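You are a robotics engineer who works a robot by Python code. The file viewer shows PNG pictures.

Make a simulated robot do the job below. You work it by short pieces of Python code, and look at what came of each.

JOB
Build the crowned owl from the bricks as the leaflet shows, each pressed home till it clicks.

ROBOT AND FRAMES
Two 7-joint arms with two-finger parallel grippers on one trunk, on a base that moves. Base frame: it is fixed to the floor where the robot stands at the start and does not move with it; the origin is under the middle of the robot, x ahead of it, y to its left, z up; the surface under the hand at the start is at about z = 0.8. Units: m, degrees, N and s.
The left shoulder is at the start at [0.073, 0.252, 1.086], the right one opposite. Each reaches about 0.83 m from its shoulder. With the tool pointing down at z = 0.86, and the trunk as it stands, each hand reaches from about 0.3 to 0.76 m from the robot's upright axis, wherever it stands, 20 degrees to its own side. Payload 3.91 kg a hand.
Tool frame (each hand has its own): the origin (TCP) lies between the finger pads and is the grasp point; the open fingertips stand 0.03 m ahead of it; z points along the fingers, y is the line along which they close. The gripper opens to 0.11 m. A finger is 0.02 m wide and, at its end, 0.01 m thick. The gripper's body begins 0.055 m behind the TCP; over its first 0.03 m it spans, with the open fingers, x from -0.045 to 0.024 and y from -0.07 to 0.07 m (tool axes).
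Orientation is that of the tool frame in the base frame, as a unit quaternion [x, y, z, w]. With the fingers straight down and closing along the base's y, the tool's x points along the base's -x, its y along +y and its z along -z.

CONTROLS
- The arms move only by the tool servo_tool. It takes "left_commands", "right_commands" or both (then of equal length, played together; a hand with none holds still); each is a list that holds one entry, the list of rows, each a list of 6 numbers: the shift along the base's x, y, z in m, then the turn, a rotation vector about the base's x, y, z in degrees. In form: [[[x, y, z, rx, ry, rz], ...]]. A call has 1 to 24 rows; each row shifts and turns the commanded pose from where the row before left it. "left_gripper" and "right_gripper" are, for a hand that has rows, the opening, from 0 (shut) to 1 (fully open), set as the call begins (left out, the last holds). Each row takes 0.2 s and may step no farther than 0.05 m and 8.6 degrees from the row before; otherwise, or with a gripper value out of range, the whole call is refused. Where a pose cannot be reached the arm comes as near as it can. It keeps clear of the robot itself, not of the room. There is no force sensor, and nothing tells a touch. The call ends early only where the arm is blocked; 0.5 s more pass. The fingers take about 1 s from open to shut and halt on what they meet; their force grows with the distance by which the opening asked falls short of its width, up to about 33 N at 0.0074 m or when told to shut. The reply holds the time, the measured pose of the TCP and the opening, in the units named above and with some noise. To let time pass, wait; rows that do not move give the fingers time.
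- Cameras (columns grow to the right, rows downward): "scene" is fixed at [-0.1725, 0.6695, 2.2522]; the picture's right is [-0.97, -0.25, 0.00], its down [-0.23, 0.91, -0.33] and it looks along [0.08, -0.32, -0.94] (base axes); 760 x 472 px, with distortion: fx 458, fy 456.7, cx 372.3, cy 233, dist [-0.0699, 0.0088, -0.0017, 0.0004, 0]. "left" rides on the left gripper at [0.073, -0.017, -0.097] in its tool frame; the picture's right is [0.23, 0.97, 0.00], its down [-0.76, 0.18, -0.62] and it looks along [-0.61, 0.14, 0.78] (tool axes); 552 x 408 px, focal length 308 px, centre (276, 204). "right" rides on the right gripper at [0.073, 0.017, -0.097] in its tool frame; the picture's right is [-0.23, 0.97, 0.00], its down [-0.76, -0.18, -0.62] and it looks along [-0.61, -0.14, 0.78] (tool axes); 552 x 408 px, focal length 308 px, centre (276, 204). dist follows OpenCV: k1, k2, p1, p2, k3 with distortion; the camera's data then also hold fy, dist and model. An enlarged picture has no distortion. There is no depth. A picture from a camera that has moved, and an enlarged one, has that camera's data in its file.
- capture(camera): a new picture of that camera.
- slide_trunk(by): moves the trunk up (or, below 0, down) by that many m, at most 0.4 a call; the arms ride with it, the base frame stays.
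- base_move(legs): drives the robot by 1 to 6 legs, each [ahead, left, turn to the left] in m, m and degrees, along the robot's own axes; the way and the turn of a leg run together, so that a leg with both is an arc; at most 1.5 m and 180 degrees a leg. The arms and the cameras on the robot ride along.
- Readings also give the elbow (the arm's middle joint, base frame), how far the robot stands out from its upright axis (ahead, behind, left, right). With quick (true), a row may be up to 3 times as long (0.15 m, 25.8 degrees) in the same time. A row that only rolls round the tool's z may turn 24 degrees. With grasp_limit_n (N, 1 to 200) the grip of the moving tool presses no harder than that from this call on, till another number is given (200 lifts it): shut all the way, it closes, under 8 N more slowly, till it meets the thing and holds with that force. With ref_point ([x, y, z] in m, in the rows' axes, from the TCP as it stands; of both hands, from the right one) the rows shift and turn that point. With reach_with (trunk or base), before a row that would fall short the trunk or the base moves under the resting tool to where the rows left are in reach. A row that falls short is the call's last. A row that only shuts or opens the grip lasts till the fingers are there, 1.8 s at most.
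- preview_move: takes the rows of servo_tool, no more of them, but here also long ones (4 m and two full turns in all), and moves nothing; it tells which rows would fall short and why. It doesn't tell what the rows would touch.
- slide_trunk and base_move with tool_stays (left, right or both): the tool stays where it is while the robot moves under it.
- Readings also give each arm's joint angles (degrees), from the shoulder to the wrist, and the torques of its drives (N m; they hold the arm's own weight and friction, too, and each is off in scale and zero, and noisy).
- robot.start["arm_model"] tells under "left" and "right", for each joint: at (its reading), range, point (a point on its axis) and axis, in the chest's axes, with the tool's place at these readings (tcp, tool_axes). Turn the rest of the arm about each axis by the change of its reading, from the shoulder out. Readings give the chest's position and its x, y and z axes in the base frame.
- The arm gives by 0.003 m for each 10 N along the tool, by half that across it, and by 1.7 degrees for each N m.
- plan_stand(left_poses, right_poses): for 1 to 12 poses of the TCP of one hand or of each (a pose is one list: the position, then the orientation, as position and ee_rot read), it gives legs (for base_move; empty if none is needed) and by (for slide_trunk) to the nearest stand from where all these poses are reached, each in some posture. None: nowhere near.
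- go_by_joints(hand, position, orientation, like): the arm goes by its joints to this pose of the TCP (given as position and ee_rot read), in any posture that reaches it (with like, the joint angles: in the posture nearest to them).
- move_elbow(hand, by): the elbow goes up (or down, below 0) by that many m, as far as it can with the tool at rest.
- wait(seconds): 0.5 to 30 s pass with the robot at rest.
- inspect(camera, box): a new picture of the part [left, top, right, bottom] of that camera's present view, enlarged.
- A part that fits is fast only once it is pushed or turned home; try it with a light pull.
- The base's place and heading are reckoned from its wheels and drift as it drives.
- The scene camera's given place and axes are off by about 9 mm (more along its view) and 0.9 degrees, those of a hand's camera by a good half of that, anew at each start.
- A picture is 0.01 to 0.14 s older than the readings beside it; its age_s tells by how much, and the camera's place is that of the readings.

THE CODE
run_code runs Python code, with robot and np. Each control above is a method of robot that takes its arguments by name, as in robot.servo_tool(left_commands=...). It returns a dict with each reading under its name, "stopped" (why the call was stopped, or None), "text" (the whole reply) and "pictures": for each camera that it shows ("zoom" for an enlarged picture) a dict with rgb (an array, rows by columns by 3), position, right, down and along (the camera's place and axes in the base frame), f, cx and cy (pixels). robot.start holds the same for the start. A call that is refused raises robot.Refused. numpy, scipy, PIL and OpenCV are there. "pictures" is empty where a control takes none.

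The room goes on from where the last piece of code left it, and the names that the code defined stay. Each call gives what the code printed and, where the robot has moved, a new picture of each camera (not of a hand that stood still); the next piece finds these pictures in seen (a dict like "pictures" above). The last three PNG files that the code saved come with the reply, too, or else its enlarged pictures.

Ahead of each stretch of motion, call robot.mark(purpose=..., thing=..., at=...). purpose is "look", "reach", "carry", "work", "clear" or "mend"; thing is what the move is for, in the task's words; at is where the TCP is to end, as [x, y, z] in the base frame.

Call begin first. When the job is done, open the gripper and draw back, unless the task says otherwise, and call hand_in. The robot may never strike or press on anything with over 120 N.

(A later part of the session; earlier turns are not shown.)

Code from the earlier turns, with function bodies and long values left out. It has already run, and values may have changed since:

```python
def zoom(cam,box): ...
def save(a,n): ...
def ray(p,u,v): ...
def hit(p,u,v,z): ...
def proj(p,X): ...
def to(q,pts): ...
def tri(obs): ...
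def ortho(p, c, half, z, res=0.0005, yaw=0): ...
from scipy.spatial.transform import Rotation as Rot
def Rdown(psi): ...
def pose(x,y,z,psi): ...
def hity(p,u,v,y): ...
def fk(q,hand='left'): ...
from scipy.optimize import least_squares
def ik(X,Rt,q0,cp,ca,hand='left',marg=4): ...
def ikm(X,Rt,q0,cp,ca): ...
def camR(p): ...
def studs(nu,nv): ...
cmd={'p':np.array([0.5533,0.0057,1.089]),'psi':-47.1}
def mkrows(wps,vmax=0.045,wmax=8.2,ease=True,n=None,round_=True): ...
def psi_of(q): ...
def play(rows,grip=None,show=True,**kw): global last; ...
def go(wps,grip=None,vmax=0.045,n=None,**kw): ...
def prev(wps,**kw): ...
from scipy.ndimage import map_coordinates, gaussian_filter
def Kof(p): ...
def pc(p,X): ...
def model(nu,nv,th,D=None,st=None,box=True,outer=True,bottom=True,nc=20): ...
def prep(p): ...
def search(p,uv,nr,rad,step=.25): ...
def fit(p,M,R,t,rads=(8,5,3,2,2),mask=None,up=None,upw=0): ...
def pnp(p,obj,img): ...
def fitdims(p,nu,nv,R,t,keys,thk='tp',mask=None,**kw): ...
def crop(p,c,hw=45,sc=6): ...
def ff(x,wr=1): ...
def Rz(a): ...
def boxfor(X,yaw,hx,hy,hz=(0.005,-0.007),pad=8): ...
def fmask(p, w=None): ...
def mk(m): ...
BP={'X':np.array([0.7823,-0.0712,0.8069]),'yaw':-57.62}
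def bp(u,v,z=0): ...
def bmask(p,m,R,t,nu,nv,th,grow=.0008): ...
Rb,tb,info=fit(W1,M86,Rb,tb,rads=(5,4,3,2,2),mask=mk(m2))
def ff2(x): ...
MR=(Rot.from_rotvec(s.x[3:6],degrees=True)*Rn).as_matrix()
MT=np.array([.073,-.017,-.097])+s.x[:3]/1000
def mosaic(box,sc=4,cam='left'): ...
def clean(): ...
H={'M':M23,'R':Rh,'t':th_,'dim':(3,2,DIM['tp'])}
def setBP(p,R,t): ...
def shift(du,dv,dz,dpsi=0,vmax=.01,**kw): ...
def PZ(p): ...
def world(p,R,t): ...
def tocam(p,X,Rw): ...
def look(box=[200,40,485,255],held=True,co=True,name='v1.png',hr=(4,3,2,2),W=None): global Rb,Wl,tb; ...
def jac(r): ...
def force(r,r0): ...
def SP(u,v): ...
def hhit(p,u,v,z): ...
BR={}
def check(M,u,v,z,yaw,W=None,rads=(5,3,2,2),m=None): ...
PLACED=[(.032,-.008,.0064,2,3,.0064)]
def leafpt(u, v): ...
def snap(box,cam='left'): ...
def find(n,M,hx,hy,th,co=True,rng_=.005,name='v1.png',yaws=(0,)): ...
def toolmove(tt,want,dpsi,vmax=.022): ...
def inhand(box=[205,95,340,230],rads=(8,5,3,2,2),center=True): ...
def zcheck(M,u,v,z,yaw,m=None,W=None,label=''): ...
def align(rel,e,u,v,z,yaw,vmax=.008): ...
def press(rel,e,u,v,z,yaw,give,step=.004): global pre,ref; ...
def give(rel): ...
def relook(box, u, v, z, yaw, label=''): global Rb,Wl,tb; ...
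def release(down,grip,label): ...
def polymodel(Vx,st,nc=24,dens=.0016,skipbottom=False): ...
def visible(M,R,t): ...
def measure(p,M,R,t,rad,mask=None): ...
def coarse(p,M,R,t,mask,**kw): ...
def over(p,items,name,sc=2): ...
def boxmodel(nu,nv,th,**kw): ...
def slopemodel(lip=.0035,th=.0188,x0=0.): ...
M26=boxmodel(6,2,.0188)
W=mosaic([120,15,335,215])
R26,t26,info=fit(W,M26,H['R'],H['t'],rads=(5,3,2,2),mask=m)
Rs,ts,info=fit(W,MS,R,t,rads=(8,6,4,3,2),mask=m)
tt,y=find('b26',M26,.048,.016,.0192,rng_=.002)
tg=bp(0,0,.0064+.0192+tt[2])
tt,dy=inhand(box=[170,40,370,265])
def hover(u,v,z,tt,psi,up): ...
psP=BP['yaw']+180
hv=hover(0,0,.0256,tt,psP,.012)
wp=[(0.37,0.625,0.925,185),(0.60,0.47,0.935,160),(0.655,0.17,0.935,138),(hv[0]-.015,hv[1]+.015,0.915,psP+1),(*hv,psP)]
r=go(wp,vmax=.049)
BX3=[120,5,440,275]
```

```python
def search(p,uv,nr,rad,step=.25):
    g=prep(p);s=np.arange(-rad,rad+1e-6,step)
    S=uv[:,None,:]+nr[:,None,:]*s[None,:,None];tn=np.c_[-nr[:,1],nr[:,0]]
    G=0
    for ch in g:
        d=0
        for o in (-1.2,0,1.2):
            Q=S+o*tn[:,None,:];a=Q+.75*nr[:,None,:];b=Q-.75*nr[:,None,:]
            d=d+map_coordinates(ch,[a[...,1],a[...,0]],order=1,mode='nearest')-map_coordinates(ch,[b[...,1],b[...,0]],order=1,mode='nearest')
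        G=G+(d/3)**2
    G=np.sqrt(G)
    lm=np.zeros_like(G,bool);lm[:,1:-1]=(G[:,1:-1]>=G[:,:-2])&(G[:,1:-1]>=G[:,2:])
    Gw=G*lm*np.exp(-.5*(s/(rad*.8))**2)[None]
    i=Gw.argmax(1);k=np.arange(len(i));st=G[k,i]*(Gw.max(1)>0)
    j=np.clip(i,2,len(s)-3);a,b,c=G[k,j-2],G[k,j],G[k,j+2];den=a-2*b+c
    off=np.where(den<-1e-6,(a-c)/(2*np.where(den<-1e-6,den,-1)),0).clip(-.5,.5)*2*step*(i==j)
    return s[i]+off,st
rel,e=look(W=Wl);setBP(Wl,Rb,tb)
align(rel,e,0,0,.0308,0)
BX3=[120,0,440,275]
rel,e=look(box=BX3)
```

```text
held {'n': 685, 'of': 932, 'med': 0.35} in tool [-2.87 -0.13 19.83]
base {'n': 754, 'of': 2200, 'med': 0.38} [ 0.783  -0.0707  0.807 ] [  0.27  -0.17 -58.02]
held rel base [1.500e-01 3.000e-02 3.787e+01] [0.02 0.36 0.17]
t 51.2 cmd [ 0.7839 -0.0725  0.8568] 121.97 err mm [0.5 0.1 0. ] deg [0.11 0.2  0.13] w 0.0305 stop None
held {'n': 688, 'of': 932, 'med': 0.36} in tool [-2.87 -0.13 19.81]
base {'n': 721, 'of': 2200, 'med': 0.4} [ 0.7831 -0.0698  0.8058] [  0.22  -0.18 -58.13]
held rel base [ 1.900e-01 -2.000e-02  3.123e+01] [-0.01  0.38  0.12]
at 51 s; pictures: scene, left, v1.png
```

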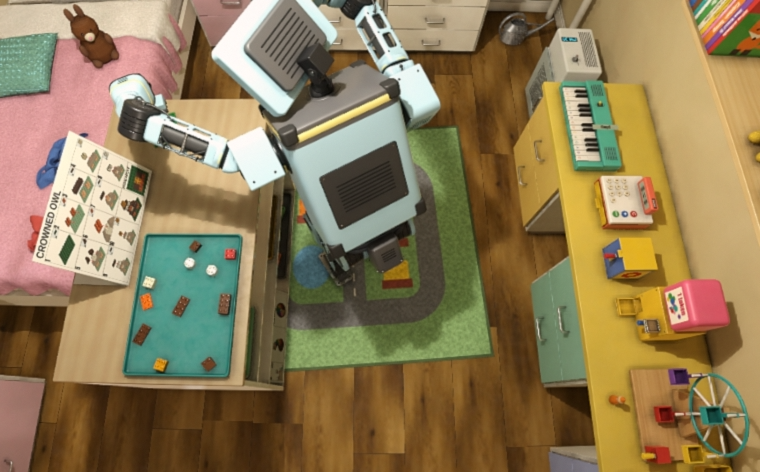

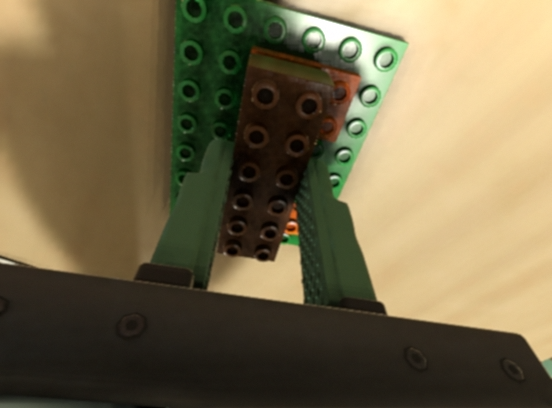

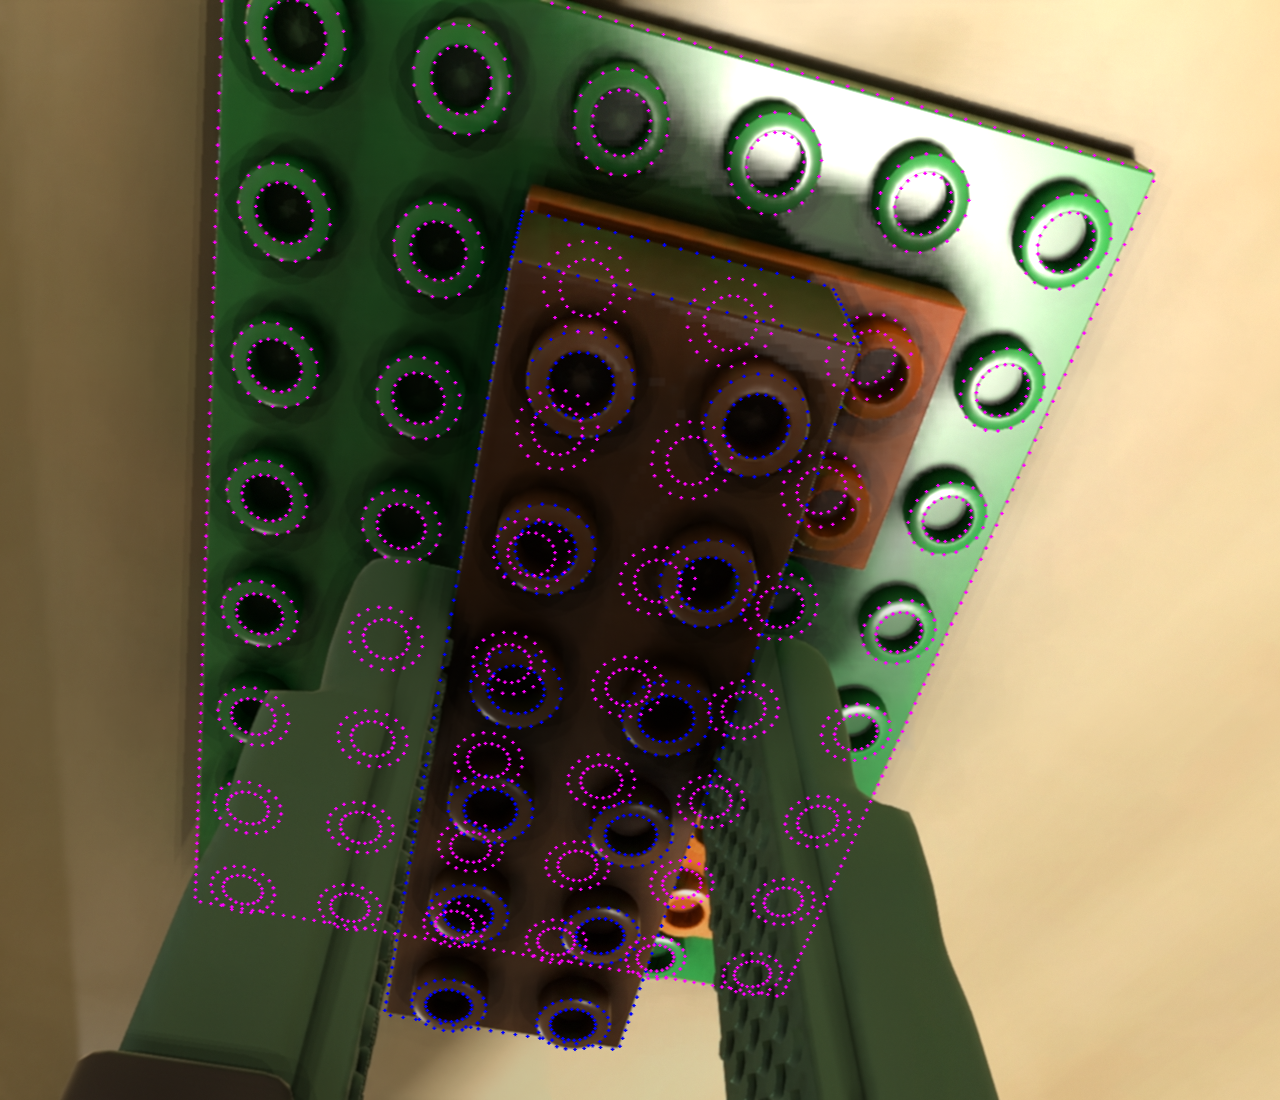

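```python
robot.mark(purpose='work',thing='brown 2x6 brick: press home',at=[float(a) for a in cmd['p']-[0,0,.0056]])
press(rel,e,0,0,.0256,0,.014)
rel,e,zb0=relook(BX3,0,0,.0256,0);print('give',give(rel))
```

```text
t 52.8 cmd [ 0.7838 -0.0724  0.8372] 121.85 err mm [ 0.1 -0.8 14.3] deg [ 0.04 -0.16  0.15] w 0.0305 stop None
force [-3.   9.9 37.5]
base {'n': 707, 'of': 2200, 'med': 0.4} [ 0.7824 -0.0705  0.8059] [-5.000e-02 -4.000e-02 -5.816e+01]
 part {'n': 687, 'of': 932, 'med': 0.36} in tool [-2.93 -0.14 19.78] rel [ 0.12 -0.05 25.86] [0.2  0.04 0.  ] due [0, 0, 25.6]
give 0.01426037641687726
at 53 s; pictures: scene, left, v1.png
```

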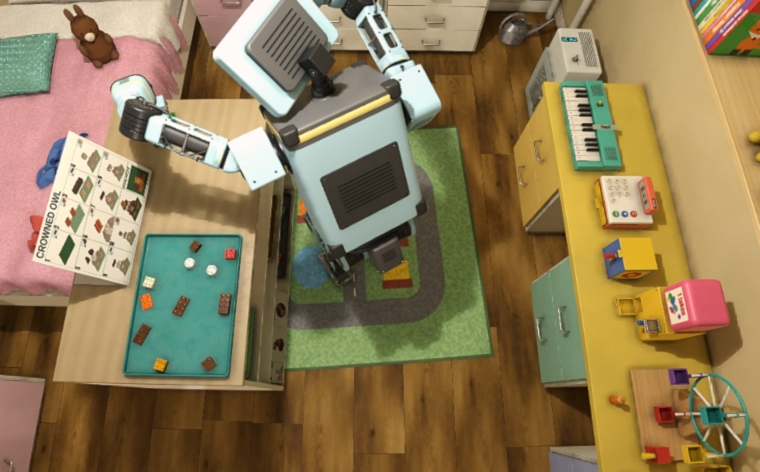

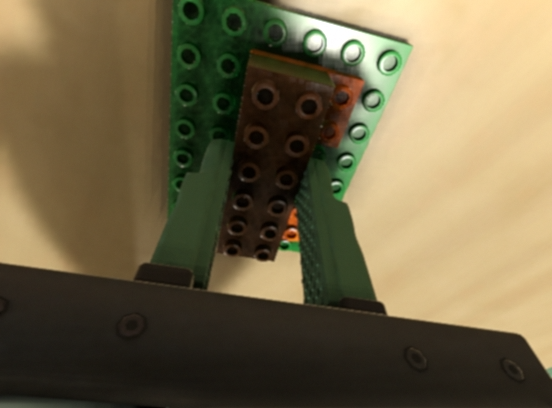

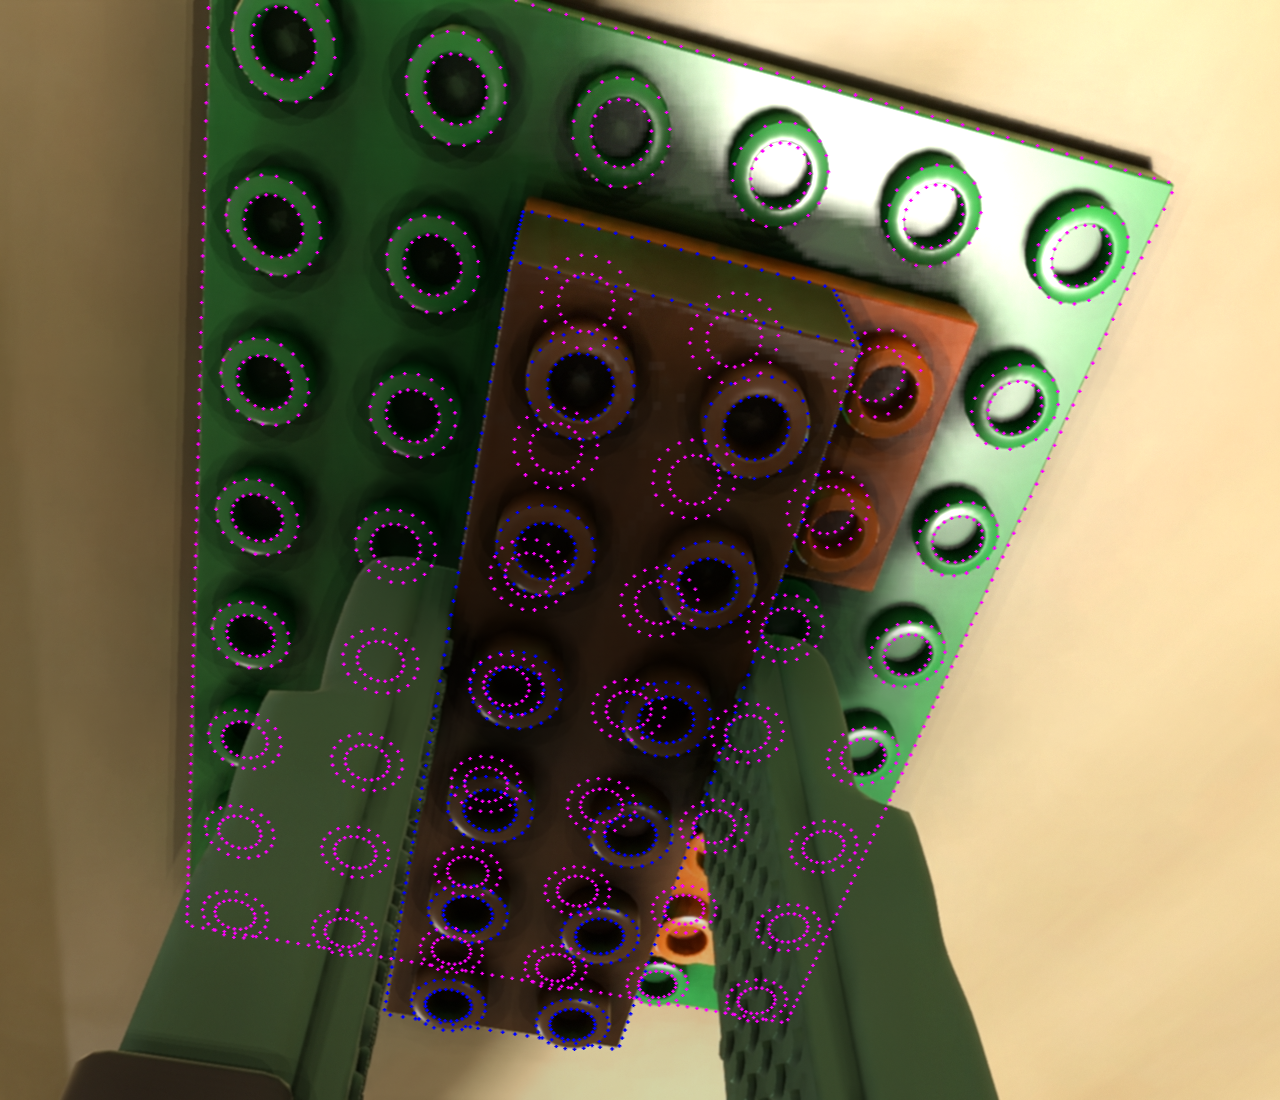

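```python
zcheck(M26,0,0,.0256,0,label='body')
g=give(rel)
robot.mark(purpose='work',thing='brown 2x6 brick: light pull',at=[float(a) for a in cmd['p']+[0,0,g+.002]])
shift(0,0,g+.002,vmax=.007)
rel,e,zb0=relook(BX3,0,0,.0256,0);zcheck(M26,0,0,.0256,0,label='body');
```

```text
body z 25.70 (due 25.6) n 686 med 0.62
t 53.8 cmd [ 0.7838 -0.0724  0.8534] 121.85 err mm [-1.2 -1.3  1. ] deg [0.06 0.1  0.25] w 0.0305 stop None
base {'n': 701, 'of': 2200, 'med': 0.41} [ 0.7811 -0.071   0.8088] [-1.000e-02 -2.000e-02 -5.817e+01]
 part {'n': 683, 'of': 932, 'med': 0.35} in tool [-2.93 -0.13 19.77] rel [ 0.11 -0.03 25.84] [0.18 0.04 0.  ] due [0, 0, 25.6]
body z 25.70 (due 25.6) n 686 med 0.57
at 54 s; pictures: scene, v1.png
```

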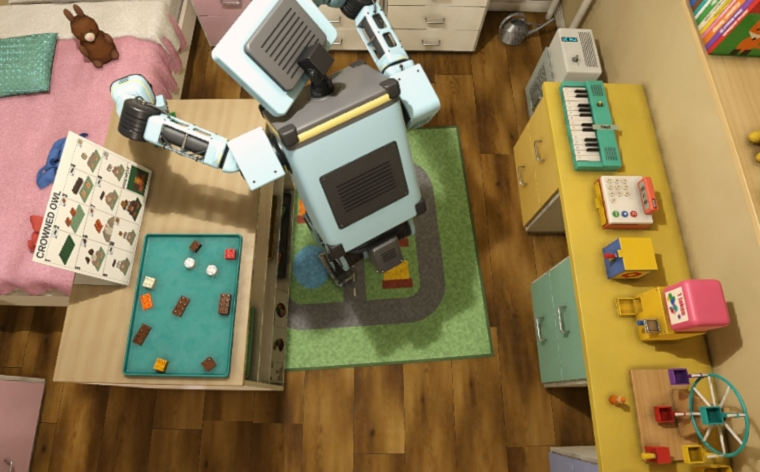

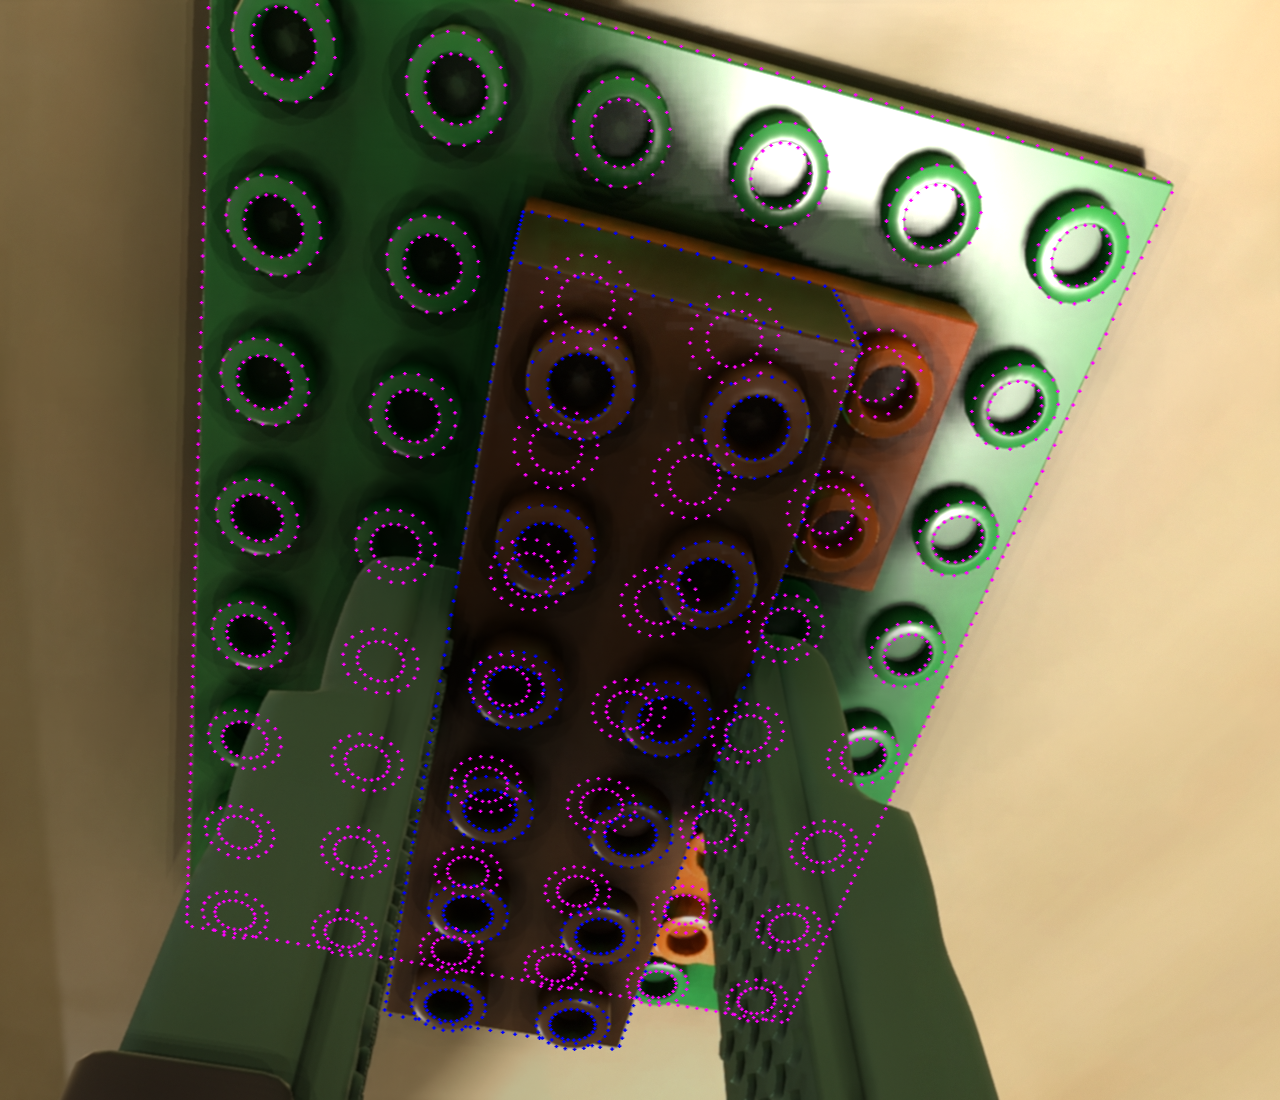

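```python
release(.0026,0.39,'brown 2x6 brick')
PLACED.append((0,0,.0256,6,2,.0192))
X,y=BR['tan'];ps=y+90;c0=cmd['p']
wp=[(c0[0],c0[1],0.905,cmd['psi']),(0.72,0.01,0.935,128),(0.65,0.19,0.935,145),(X[0]+.005,X[1]-.04,0.925,ps-4),(X[0],X[1],0.885,ps)]
print(np.round(mkrows(wp,vmax=.049)[:3],4));prev(wp,vmax=.049)
robot.mark(purpose='reach',thing='tan 2x2 brick',at=[float(X[0]),float(X[1]),0.846])
r=go(wp,vmax=.049);print(r['left_joint angles'],r['left_elbow'])
M22=boxmodel(2,2,.0188)
tt,y=find('tan',M22,.016,.016,.0192)
```

```text
t 54.4 cmd [ 0.7838 -0.0724  0.8508] 121.85 err mm [ 0.2 -0.5  1.5] deg [ 0.1  -0.06  0.1 ] w 0.0305 stop None
t 55.0 cmd [ 0.7838 -0.0724  0.8508] 121.85 err mm [ 0.2 -0.6 -0.2] deg [ 0.04 -0.16 -0.42] w 0.0425 stop None
[[-1.0000e-04  1.0000e-04  2.4200e-02  0.0000e+00  0.0000e+00  1.1000e-02]
 [-1.6900e-02  2.1800e-02  3.6100e-02  0.0000e+00  0.0000e+00  1.6312e+00]
 [-2.7400e-02  3.7000e-02  1.4300e-02  0.0000e+00  0.0000e+00  2.8255e+00]]
15 every row is in reach
t 58.4 cmd [0.6006 0.4888 0.885 ] 180.3 err mm [ 0.7 -2.2 -0.3] deg [-0.    0.23 -0.07] w 0.0425 stop None
[73.4, 138.3, -97.5, 95.3, -50.9, 51.7, -12.3] [0.3589, 0.4073, 1.2519]
tan {'n': 297, 'of': 388, 'med': 0.29} [0.6    0.4886 0.8253] [-0.42 -0.16 89.16] in tool [-1.24 -1.97 59.42]
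at 58 s; pictures: scene, left, v1.png
```

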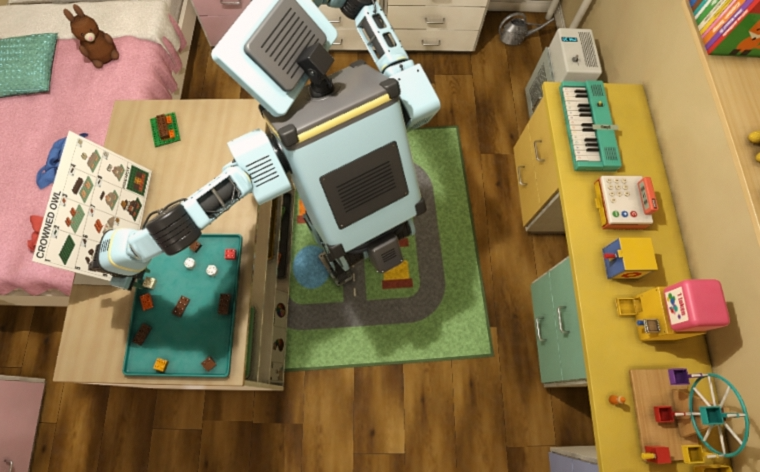

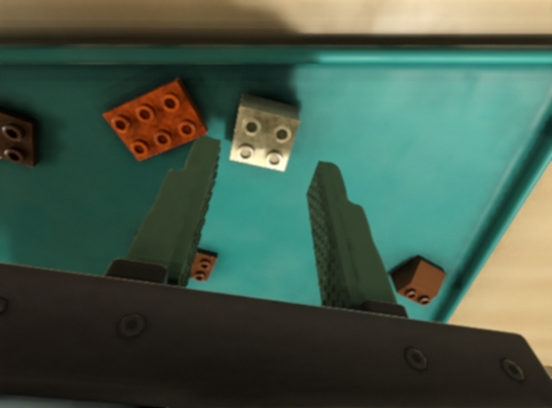

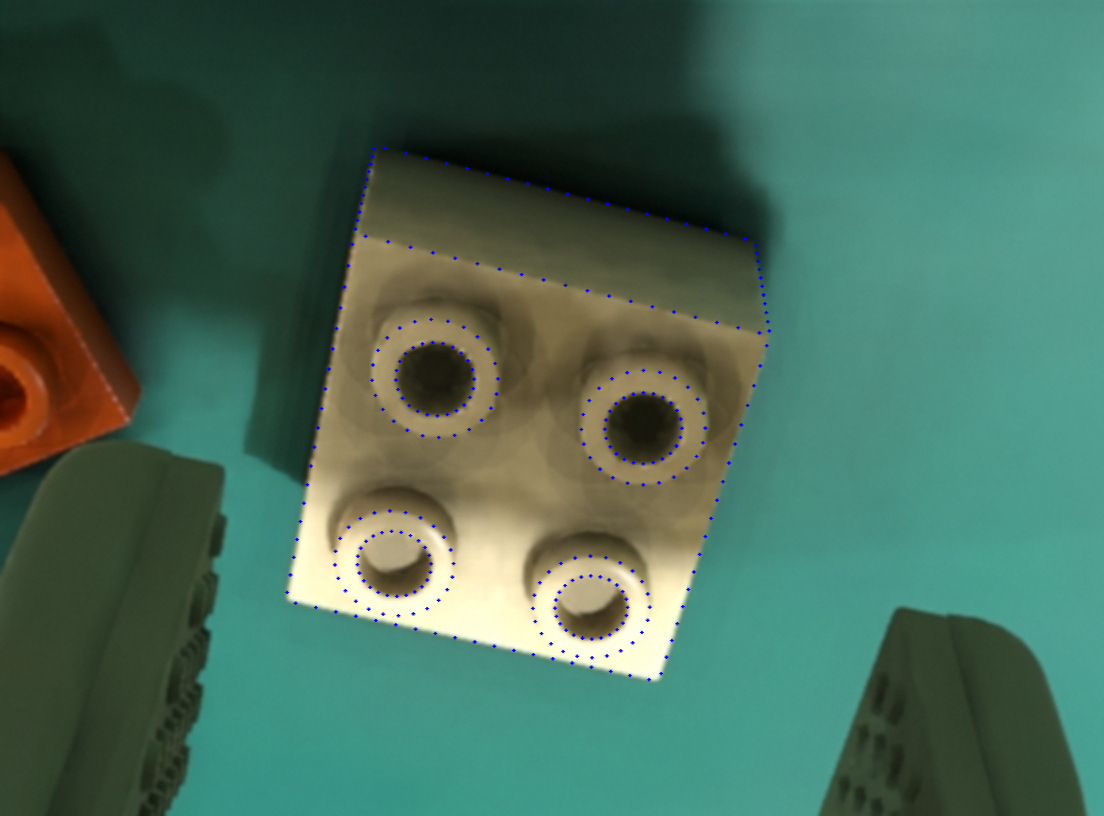

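```python
def pick(n,M,dim,tt,y,zt,off,label,tgt,hx,hy,lift=.878,box=[190,80,350,230],xy=(0,0)):
    dps=(y-cmd['psi']+45)%90-45
    toolmove(tt,[xy[0],xy[1],zt],dps)
    tt,y=find(n,M,hx,hy,dim[2],rng_=.002)
    assert abs(tt[2]-zt)<.0015 and abs(tt[0]-xy[0])<.0015 and abs(tt[1])<.003,tt
    play([[0,0,0,0,0,0]],grip=0.0);H['dim']=dim
    robot.mark(purpose='carry',thing=label,at=[float(a) for a in tgt+[0,0,tt[2]]])
    go([(cmd['p'][0],cmd['p'][1],lift,cmd['psi'])],vmax=.02)
    return inhand(box=box)
tt,dy=pick('tan',M22,(2,2,.0192),tt,y,.0205,0,'tan 2x2 brick',bp(0,0,.0448),.016,.016)
psP=BP['yaw']+180
hv=hover(0,0,.0448,tt,psP,.010)
wp=[(0.603,0.47,0.93,175),(0.65,0.19,0.945,145),(hv[0]-.015,hv[1]+.018,0.93,psP+1),(*hv,psP)]
prev(wp,vmax=.049);print(hv)
```

```text
t 59.4 cmd [0.5993 0.4908 0.8461] 179.16 err mm [-0.  -2.   0.7] deg [-0.11  0.23 -0.19] w 0.0425 stop None
tan {'n': 298, 'of': 388, 'med': 0.35} [0.6001 0.4887 0.8255] [-0.5  -0.36 88.89] in tool [ 0.82  0.1  21.26]
t 60.0 cmd [0.5993 0.4908 0.8461] 179.16 err mm [-0.  -2.1  0.8] deg [ 0.    0.23 -0.19] w 0.0302 stop None
t 60.8 cmd [0.5993 0.4908 0.878 ] 179.16 err mm [-0.6 -1.2  0.3] deg [ 0.    0.23 -0.19] w 0.0302 stop None
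in hand {'n': 260, 'of': 388, 'med': 0.35} [ 0.8  -0.17 21.54] [ -0.71  -0.57 -90.38]
15 every row is in reach
[ 0.78057135 -0.07045541  0.88209604]
at 61 s; pictures: scene, left, v1.png
```

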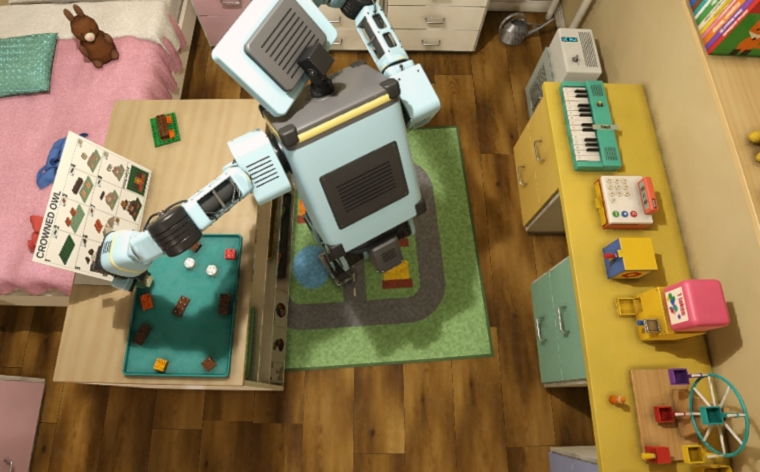

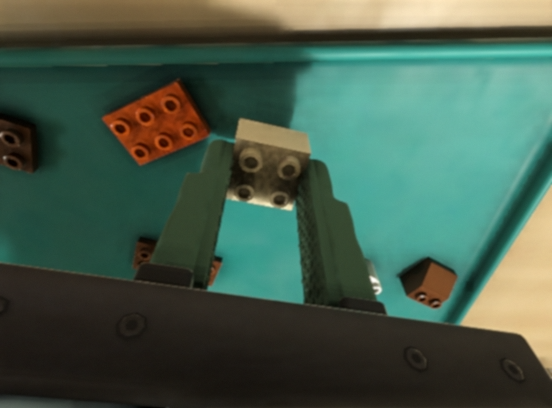

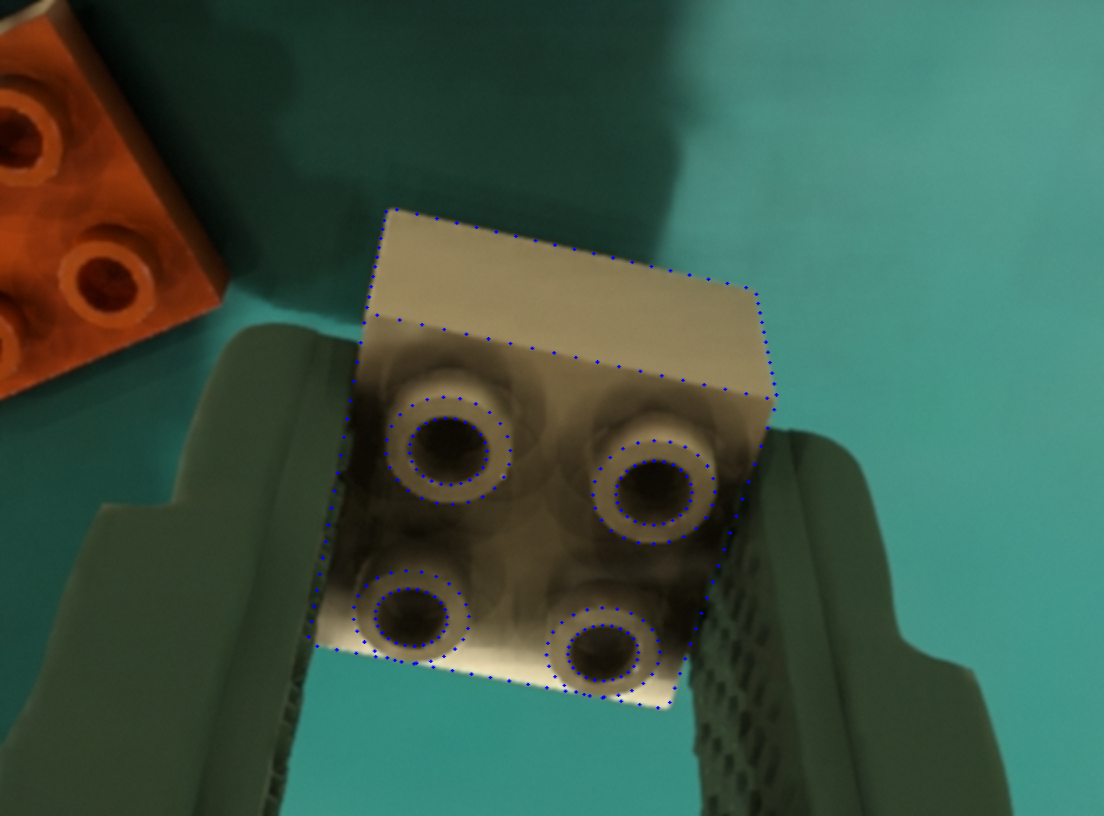

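```python
r=go(wp,vmax=.049);print(r['left_joint angles'],r['left_elbow'])
BX3=[150,0,420,250]
rel,e=look(box=BX3)
def fitshape(p,mkM,x0,R,t,mask,fixR=False):
    x0=np.array(x0,float)
    for rad in (4,3,2,2):
        M=mkM(*x0);q,nr,ok,w=measure(p,M,R,t,rad,mask);k=len(x0)
        Jm=[]
        for i in range(k):
            d=np.zeros(k);d[i]=2e-6;M2=mkM(*(x0+d))
            if M2[0].shape!=M[0].shape or abs(M2[0]-M[0]).max()>1e-4: M2=mkM(*(x0-d));Jm.append((M[0]-M2[0])/2e-6)
            else: Jm.append((M2[0]-M[0])/2e-6)
        def f(x):
            P=(M[0]+sum(J*a*.01 for J,a in zip(Jm,x[6:])))[ok];Rn=Rot.from_rotvec(x[:3]).as_matrix()@R
            return np.r_[((pc(p,P@Rn.T+t+x[3:6]*.1)-q[ok])*nr[ok]).sum(1)*w[ok],np.tile(x[:3]*(1000 if fixR else 0),100)]
        s=least_squares(f,np.zeros(6+k),loss='cauchy',f_scale=.5)
        R=Rot.from_rotvec(s.x[:3]).as_matrix()@R;t=t+s.x[3:6]*.1;x0=x0+s.x[6:]*.01
    return R,t,x0,np.median(abs(s.fun[:ok.sum()]))
def bm2(th,cl,hs=None):
    hx=.016-cl;M=polymodel([[a*hx,b*hx,c] for a in(-1,1) for b in(-1,1) for c in(0,-th)],studs(2,2))
    return M
R,t,x,m_=fitshape(Wl,bm2,[.0188,.00017],H['R'],H['t'],mk(fmask(Wl)));print(x*1000,m_,(Rb.T@(t-tb)*1000).round(2),Rot.from_matrix(Rb.T@R).as_euler('xyz',degrees=True).round(2))
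```

```text
t 64.3 cmd [ 0.7806 -0.0705  0.8821] 121.83 err mm [-1.5  0.6  0.5] deg [-0.26  0.01  0.17] w 0.0302 stop None
[-20.7, 134.2, 18.9, 79.9, -51.7, 59.1, -4.5] [0.5979, 0.138, 1.2103]
held {'n': 244, 'of': 388, 'med': 0.42} in tool [ 0.8  -0.17 21.3 ]
base {'n': 798, 'of': 2200, 'med': 0.41} [ 0.7821 -0.0692  0.8077] [ 2.300e-01  4.000e-02 -5.827e+01]
held rel base [-0.18 -2.57 53.63] [-7.700e-01 -2.000e-02  8.988e+01]
[19.25314962  0.26496156] 0.42169524062137664 [-0.19 -2.55 53.68] [-5.400e-01 -6.000e-02  8.994e+01]
at 64 s; pictures: scene, left, v1.png
```

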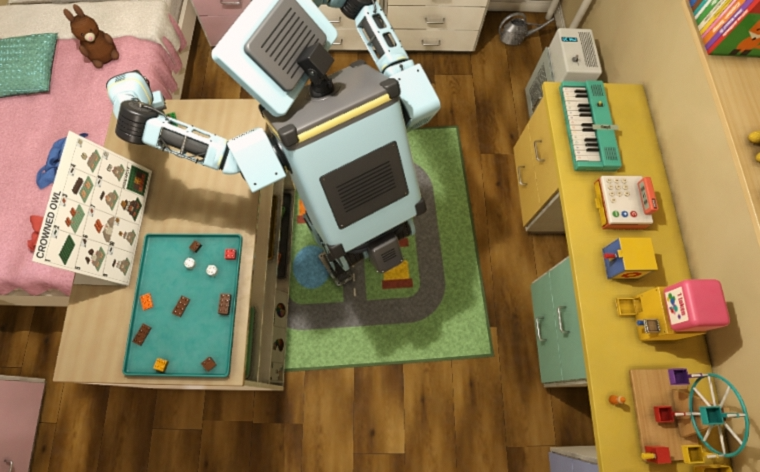

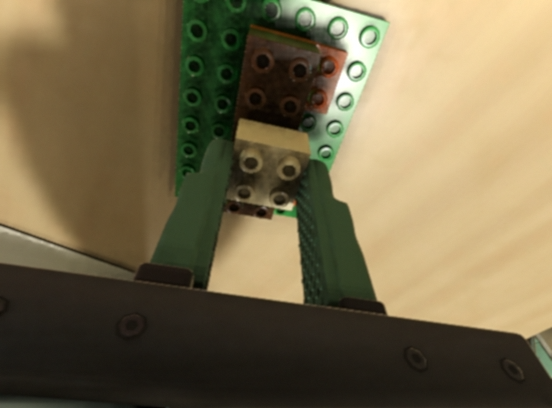

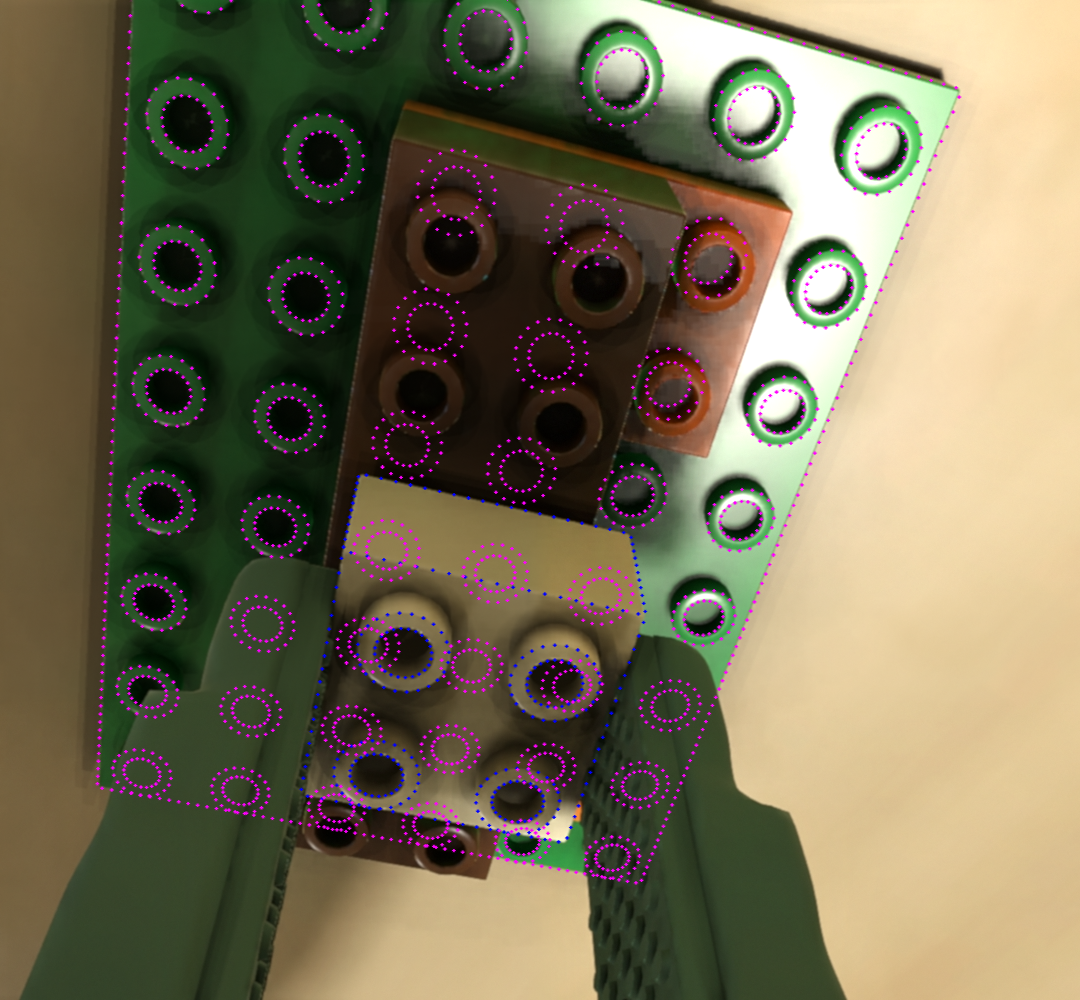

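```python
def boxmodel(nu,nv,th,**kw):
    hx,hy=nu*.008-.00022,nv*.008-.00022
    return polymodel([[a*hx,b*hy,c] for a in(-1,1) for b in(-1,1) for c in(0,-th)],studs(nu,nv),**kw)
M22=boxmodel(2,2,.0191);H['M']=M22
def setfit(box,u,v,z,yaw,label,gv,rel,e,tol=.0006):
    align(rel,e,u,v,z+.0053,yaw)
    rel,e=look(box=box);setBP(Wl,Rb,tb);BP['X'][2]=.8062
    if max(abs(rel[0]-u),abs(rel[1]-v))>tol or abs((yaw-e[2]+45)%90-45)>.7 or abs(rel[2]-z-.0053)>.0013:
        print('NOT PRESSED');return rel,e
    robot.mark(purpose='work',thing=label+': press home',at=[float(a) for a in cmd['p']-[0,0,rel[2]-z]])
    press(rel,e,u,v,z,yaw,gv)
    rel,e,_=relook(box,u,v,z,yaw);print('give',give(rel));zcheck(H['M'],u,v,z,yaw,label=label)
    return rel,e
rel,e=setfit(BX3,0,0,.0448,90,'tan 2x2 brick',.0095,rel,e)
```

```text
t 64.7 cmd [ 0.7829 -0.0693  0.8786] 121.96 err mm [-0.2 -0.9 -0.5] deg [-0.26  0.01  0.05] w 0.0302 stop None
held {'n': 258, 'of': 388, 'med': 0.38} in tool [ 0.76 -0.16 21.32]
base {'n': 802, 'of': 2200, 'med': 0.38} [ 0.783  -0.0703  0.8063] [ 2.600e-01  1.000e-02 -5.812e+01]
held rel base [ 0.46  0.2  50.43] [-5.900e-01  4.000e-02  8.994e+01]
t 66.1 cmd [ 0.7824 -0.069   0.8634] 122.02 err mm [-0.3 -0.4  9.7] deg [-0.11 -0.2  -0.17] w 0.0302 stop None
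force [ 0.3  6.  22. ]
base {'n': 794, 'of': 2200, 'med': 0.38} [ 0.7826 -0.0698  0.8066] [ 8.000e-02  5.000e-02 -5.806e+01]
 part {'n': 254, 'of': 388, 'med': 0.38} in tool [ 0.66 -0.15 21.46] rel [ 0.0e+00 -2.0e-02  4.5e+01] [-0.54 -0.15 89.94] due [0, 0, 44.8]
give 0.009698216715097824
tan 2x2 brick z 45.03 (due 44.8) n 256 med 0.65
at 66 s; pictures: scene, left, v1.png
```

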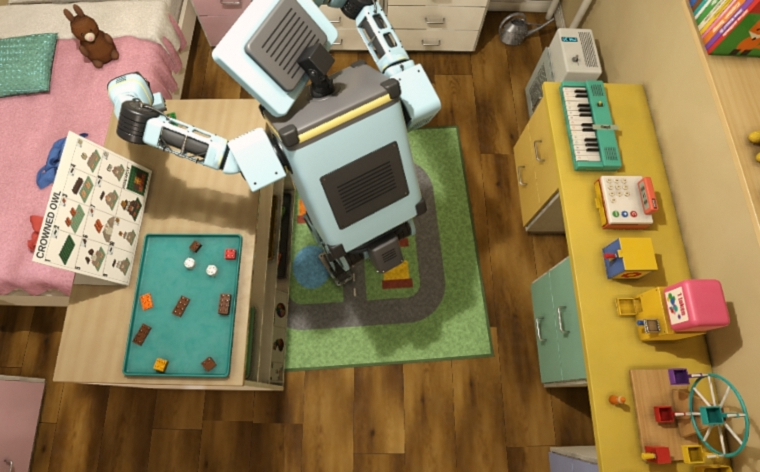

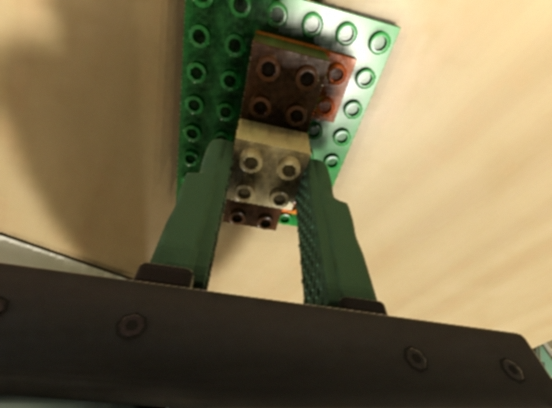

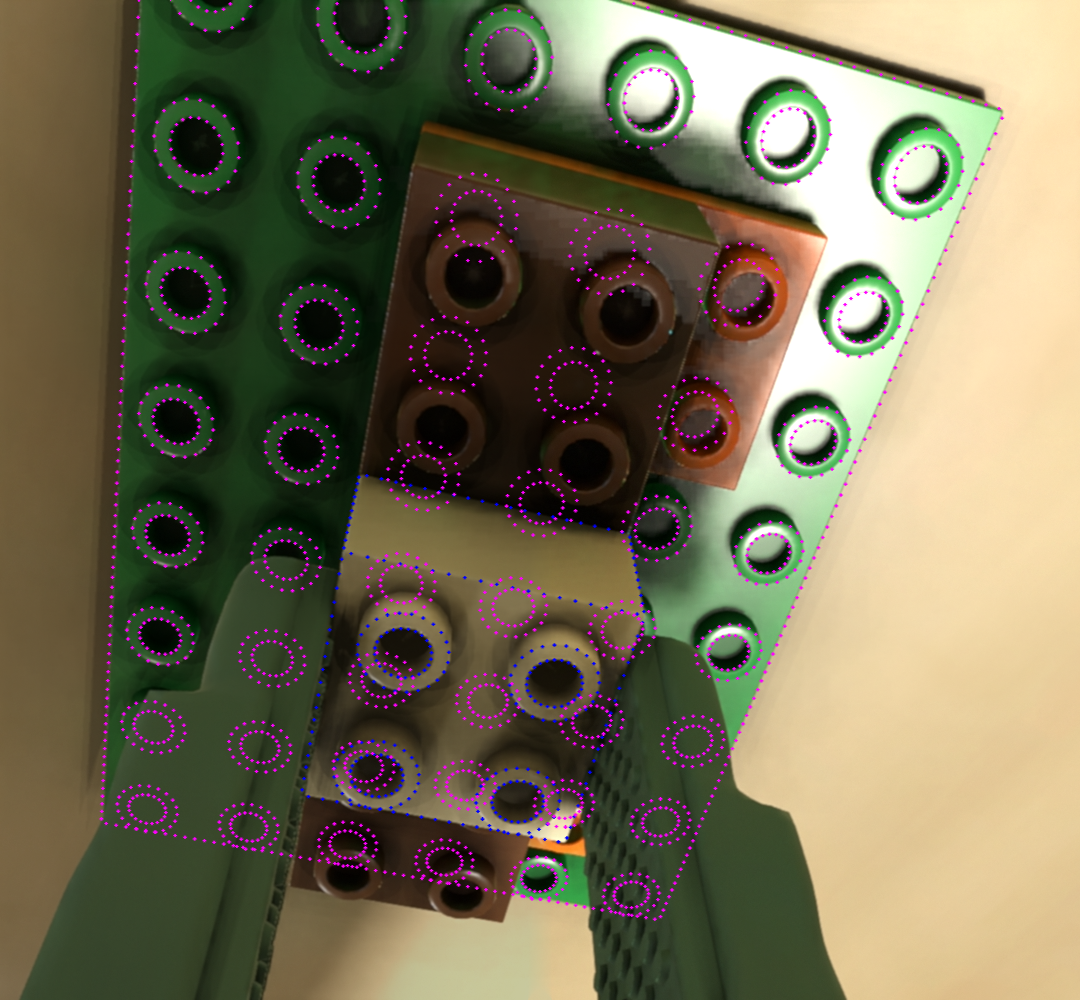

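```python
def pull(box,u,v,z,yaw,label,rel,extra=.0018):
    g=give(rel)
    robot.mark(purpose='work',thing=label+': light pull',at=[float(a) for a in cmd['p']+[0,0,g+extra]])
    shift(0,0,g+extra,vmax=.007)
    rel2,e,zb0=relook(box,u,v,z,yaw);zcheck(H['M'],u,v,z,yaw,label=label)
    ok=abs(rel2[2]-rel[2])<.0003;print('holds' if ok else 'CAME LOOSE');return ok
ok=pull(BX3,0,0,.0448,90,'tan 2x2 brick',rel)
if ok:
    release(.0024,0.42,'tan 2x2 brick');PLACED.append((0,0,.0448,2,2,.0192))
print(BR['sl1'],BR['sl2'])
save(np.vstack([zoom('scene',[180,232,246,273])['rgb'],zoom('scene',[180,340,246,381])['rgb']]),'st.png')
```

```text
t 67.3 cmd [ 0.7824 -0.069   0.8749] 122.02 err mm [-0.5 -1.9  0.5] deg [-0.21 -0.14 -0.17] w 0.0302 stop None
base {'n': 798, 'of': 2200, 'med': 0.39} [ 0.7824 -0.0713  0.8089] [  0.09  -0.07 -58.05]
 part {'n': 253, 'of': 388, 'med': 0.4} in tool [ 0.66 -0.14 21.45] rel [ 0.05 -0.   45.01] [-4.200e-01 -6.000e-02  8.999e+01] due [0, 0, 44.8]
tan 2x2 brick z 44.94 (due 44.8) n 256 med 0.61
holds
t 68.0 cmd [ 0.7824 -0.069   0.8725] 122.02 err mm [ 0.2 -1.4 -0.2] deg [-0.21 -0.14 -0.17] w 0.0302 stop None
t 68.5 cmd [ 0.7824 -0.069   0.8725] 122.02 err mm [ 0.2 -1.4 -0.1] deg [-0.21 -0.14 -0.17] w 0.0463 stop None
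(array([0.49263619, 0.3367403 , 0.8255    ]), np.float64(68.88245533439677)) (array([0.32381718, 0.68214689, 0.82487558]), np.float64(145.8425093591516))
at 69 s; pictures: scene, left, v1.png, st.png
```

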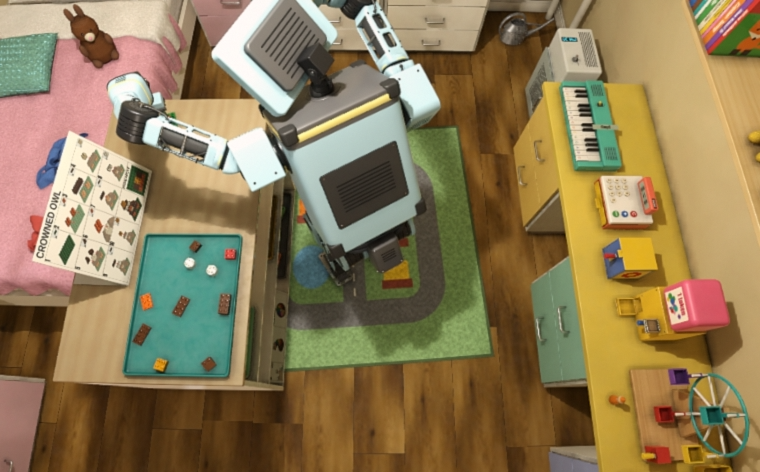

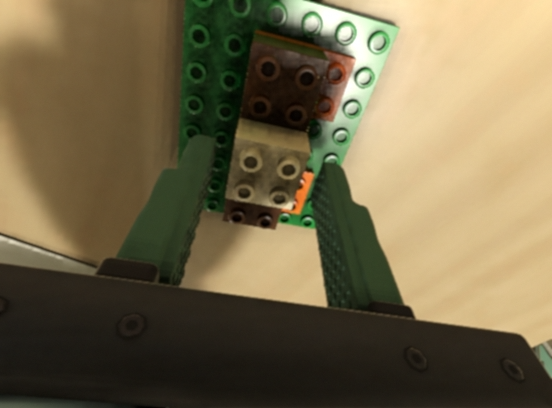

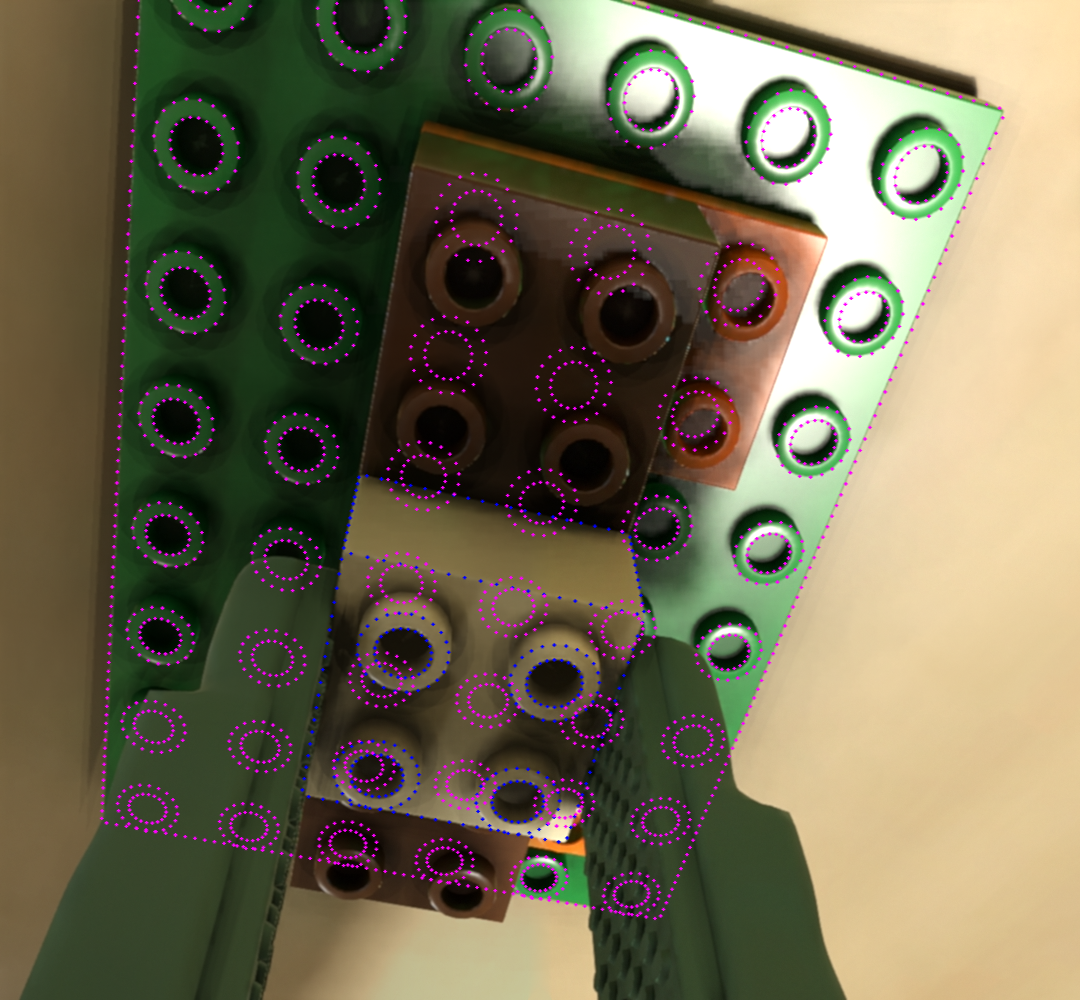

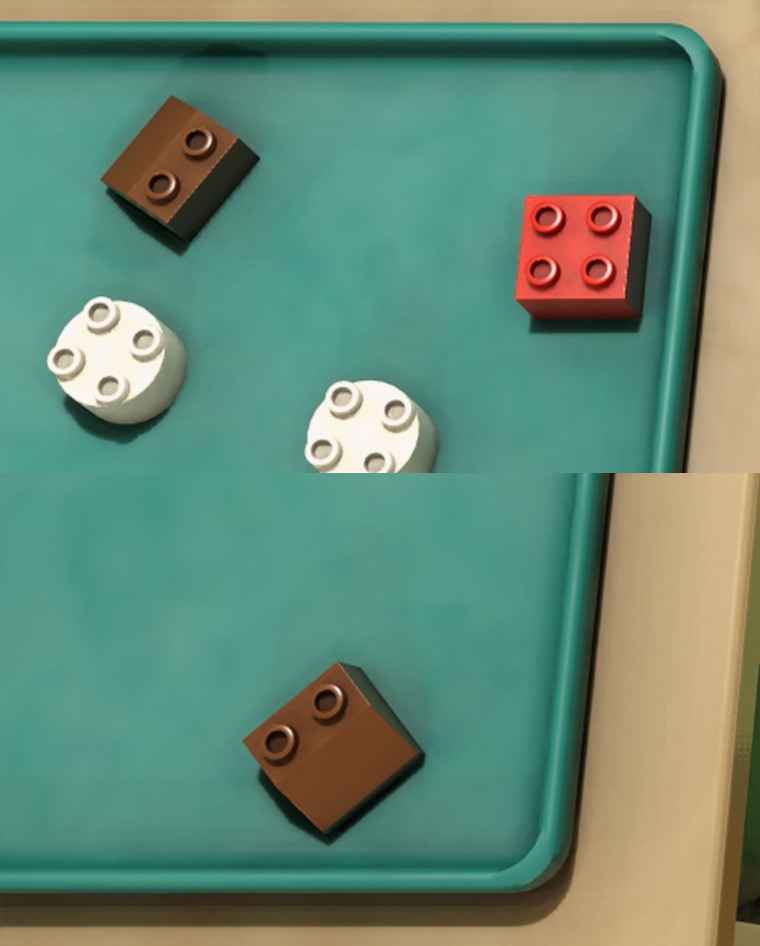

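```python
BPC=cmd['p']+Rdown(cmd['psi']).as_matrix()@(MT+MR@H['t'])-[0,0,.0448];BPC[2]=.8058;print(BPC)
def hover(u,v,z,tt,psi,up): return BPC+Rz(BP['yaw'])@np.array([u,v,z+up])-Rdown(psi).as_matrix()@tt
X,y=BR['sl1'];y=y-90;X=X+Rz(y)@np.array([.008,0,0]);BR['sl1']=(X,y);ps=y+180;c0=cmd['p']
wp=[(c0[0],c0[1],0.925,cmd['psi']),(0.71,0.02,0.945,128),(0.60,0.20,0.94,143),(X[0]+.012,X[1]-.015,0.92,ps-2),(X[0],X[1],0.885,ps)]
print(np.round(mkrows(wp,vmax=.049)[:3],4));prev(wp+[(X[0],X[1],0.84,ps)],vmax=.049)
```

```text
[ 0.78290727 -0.06946157  0.8058    ]
[[-2.0000e-04  2.0000e-04  2.3700e-02  0.0000e+00  0.0000e+00  1.3700e-02]
 [-1.9100e-02  2.3400e-02  3.2100e-02  0.0000e+00  0.0000e+00  1.5749e+00]
 [-2.9100e-02  3.6300e-02  9.5000e-03  0.0000e+00  0.0000e+00  2.4735e+00]]
14 every row is in reach
at 69 s; pictures: scene
```

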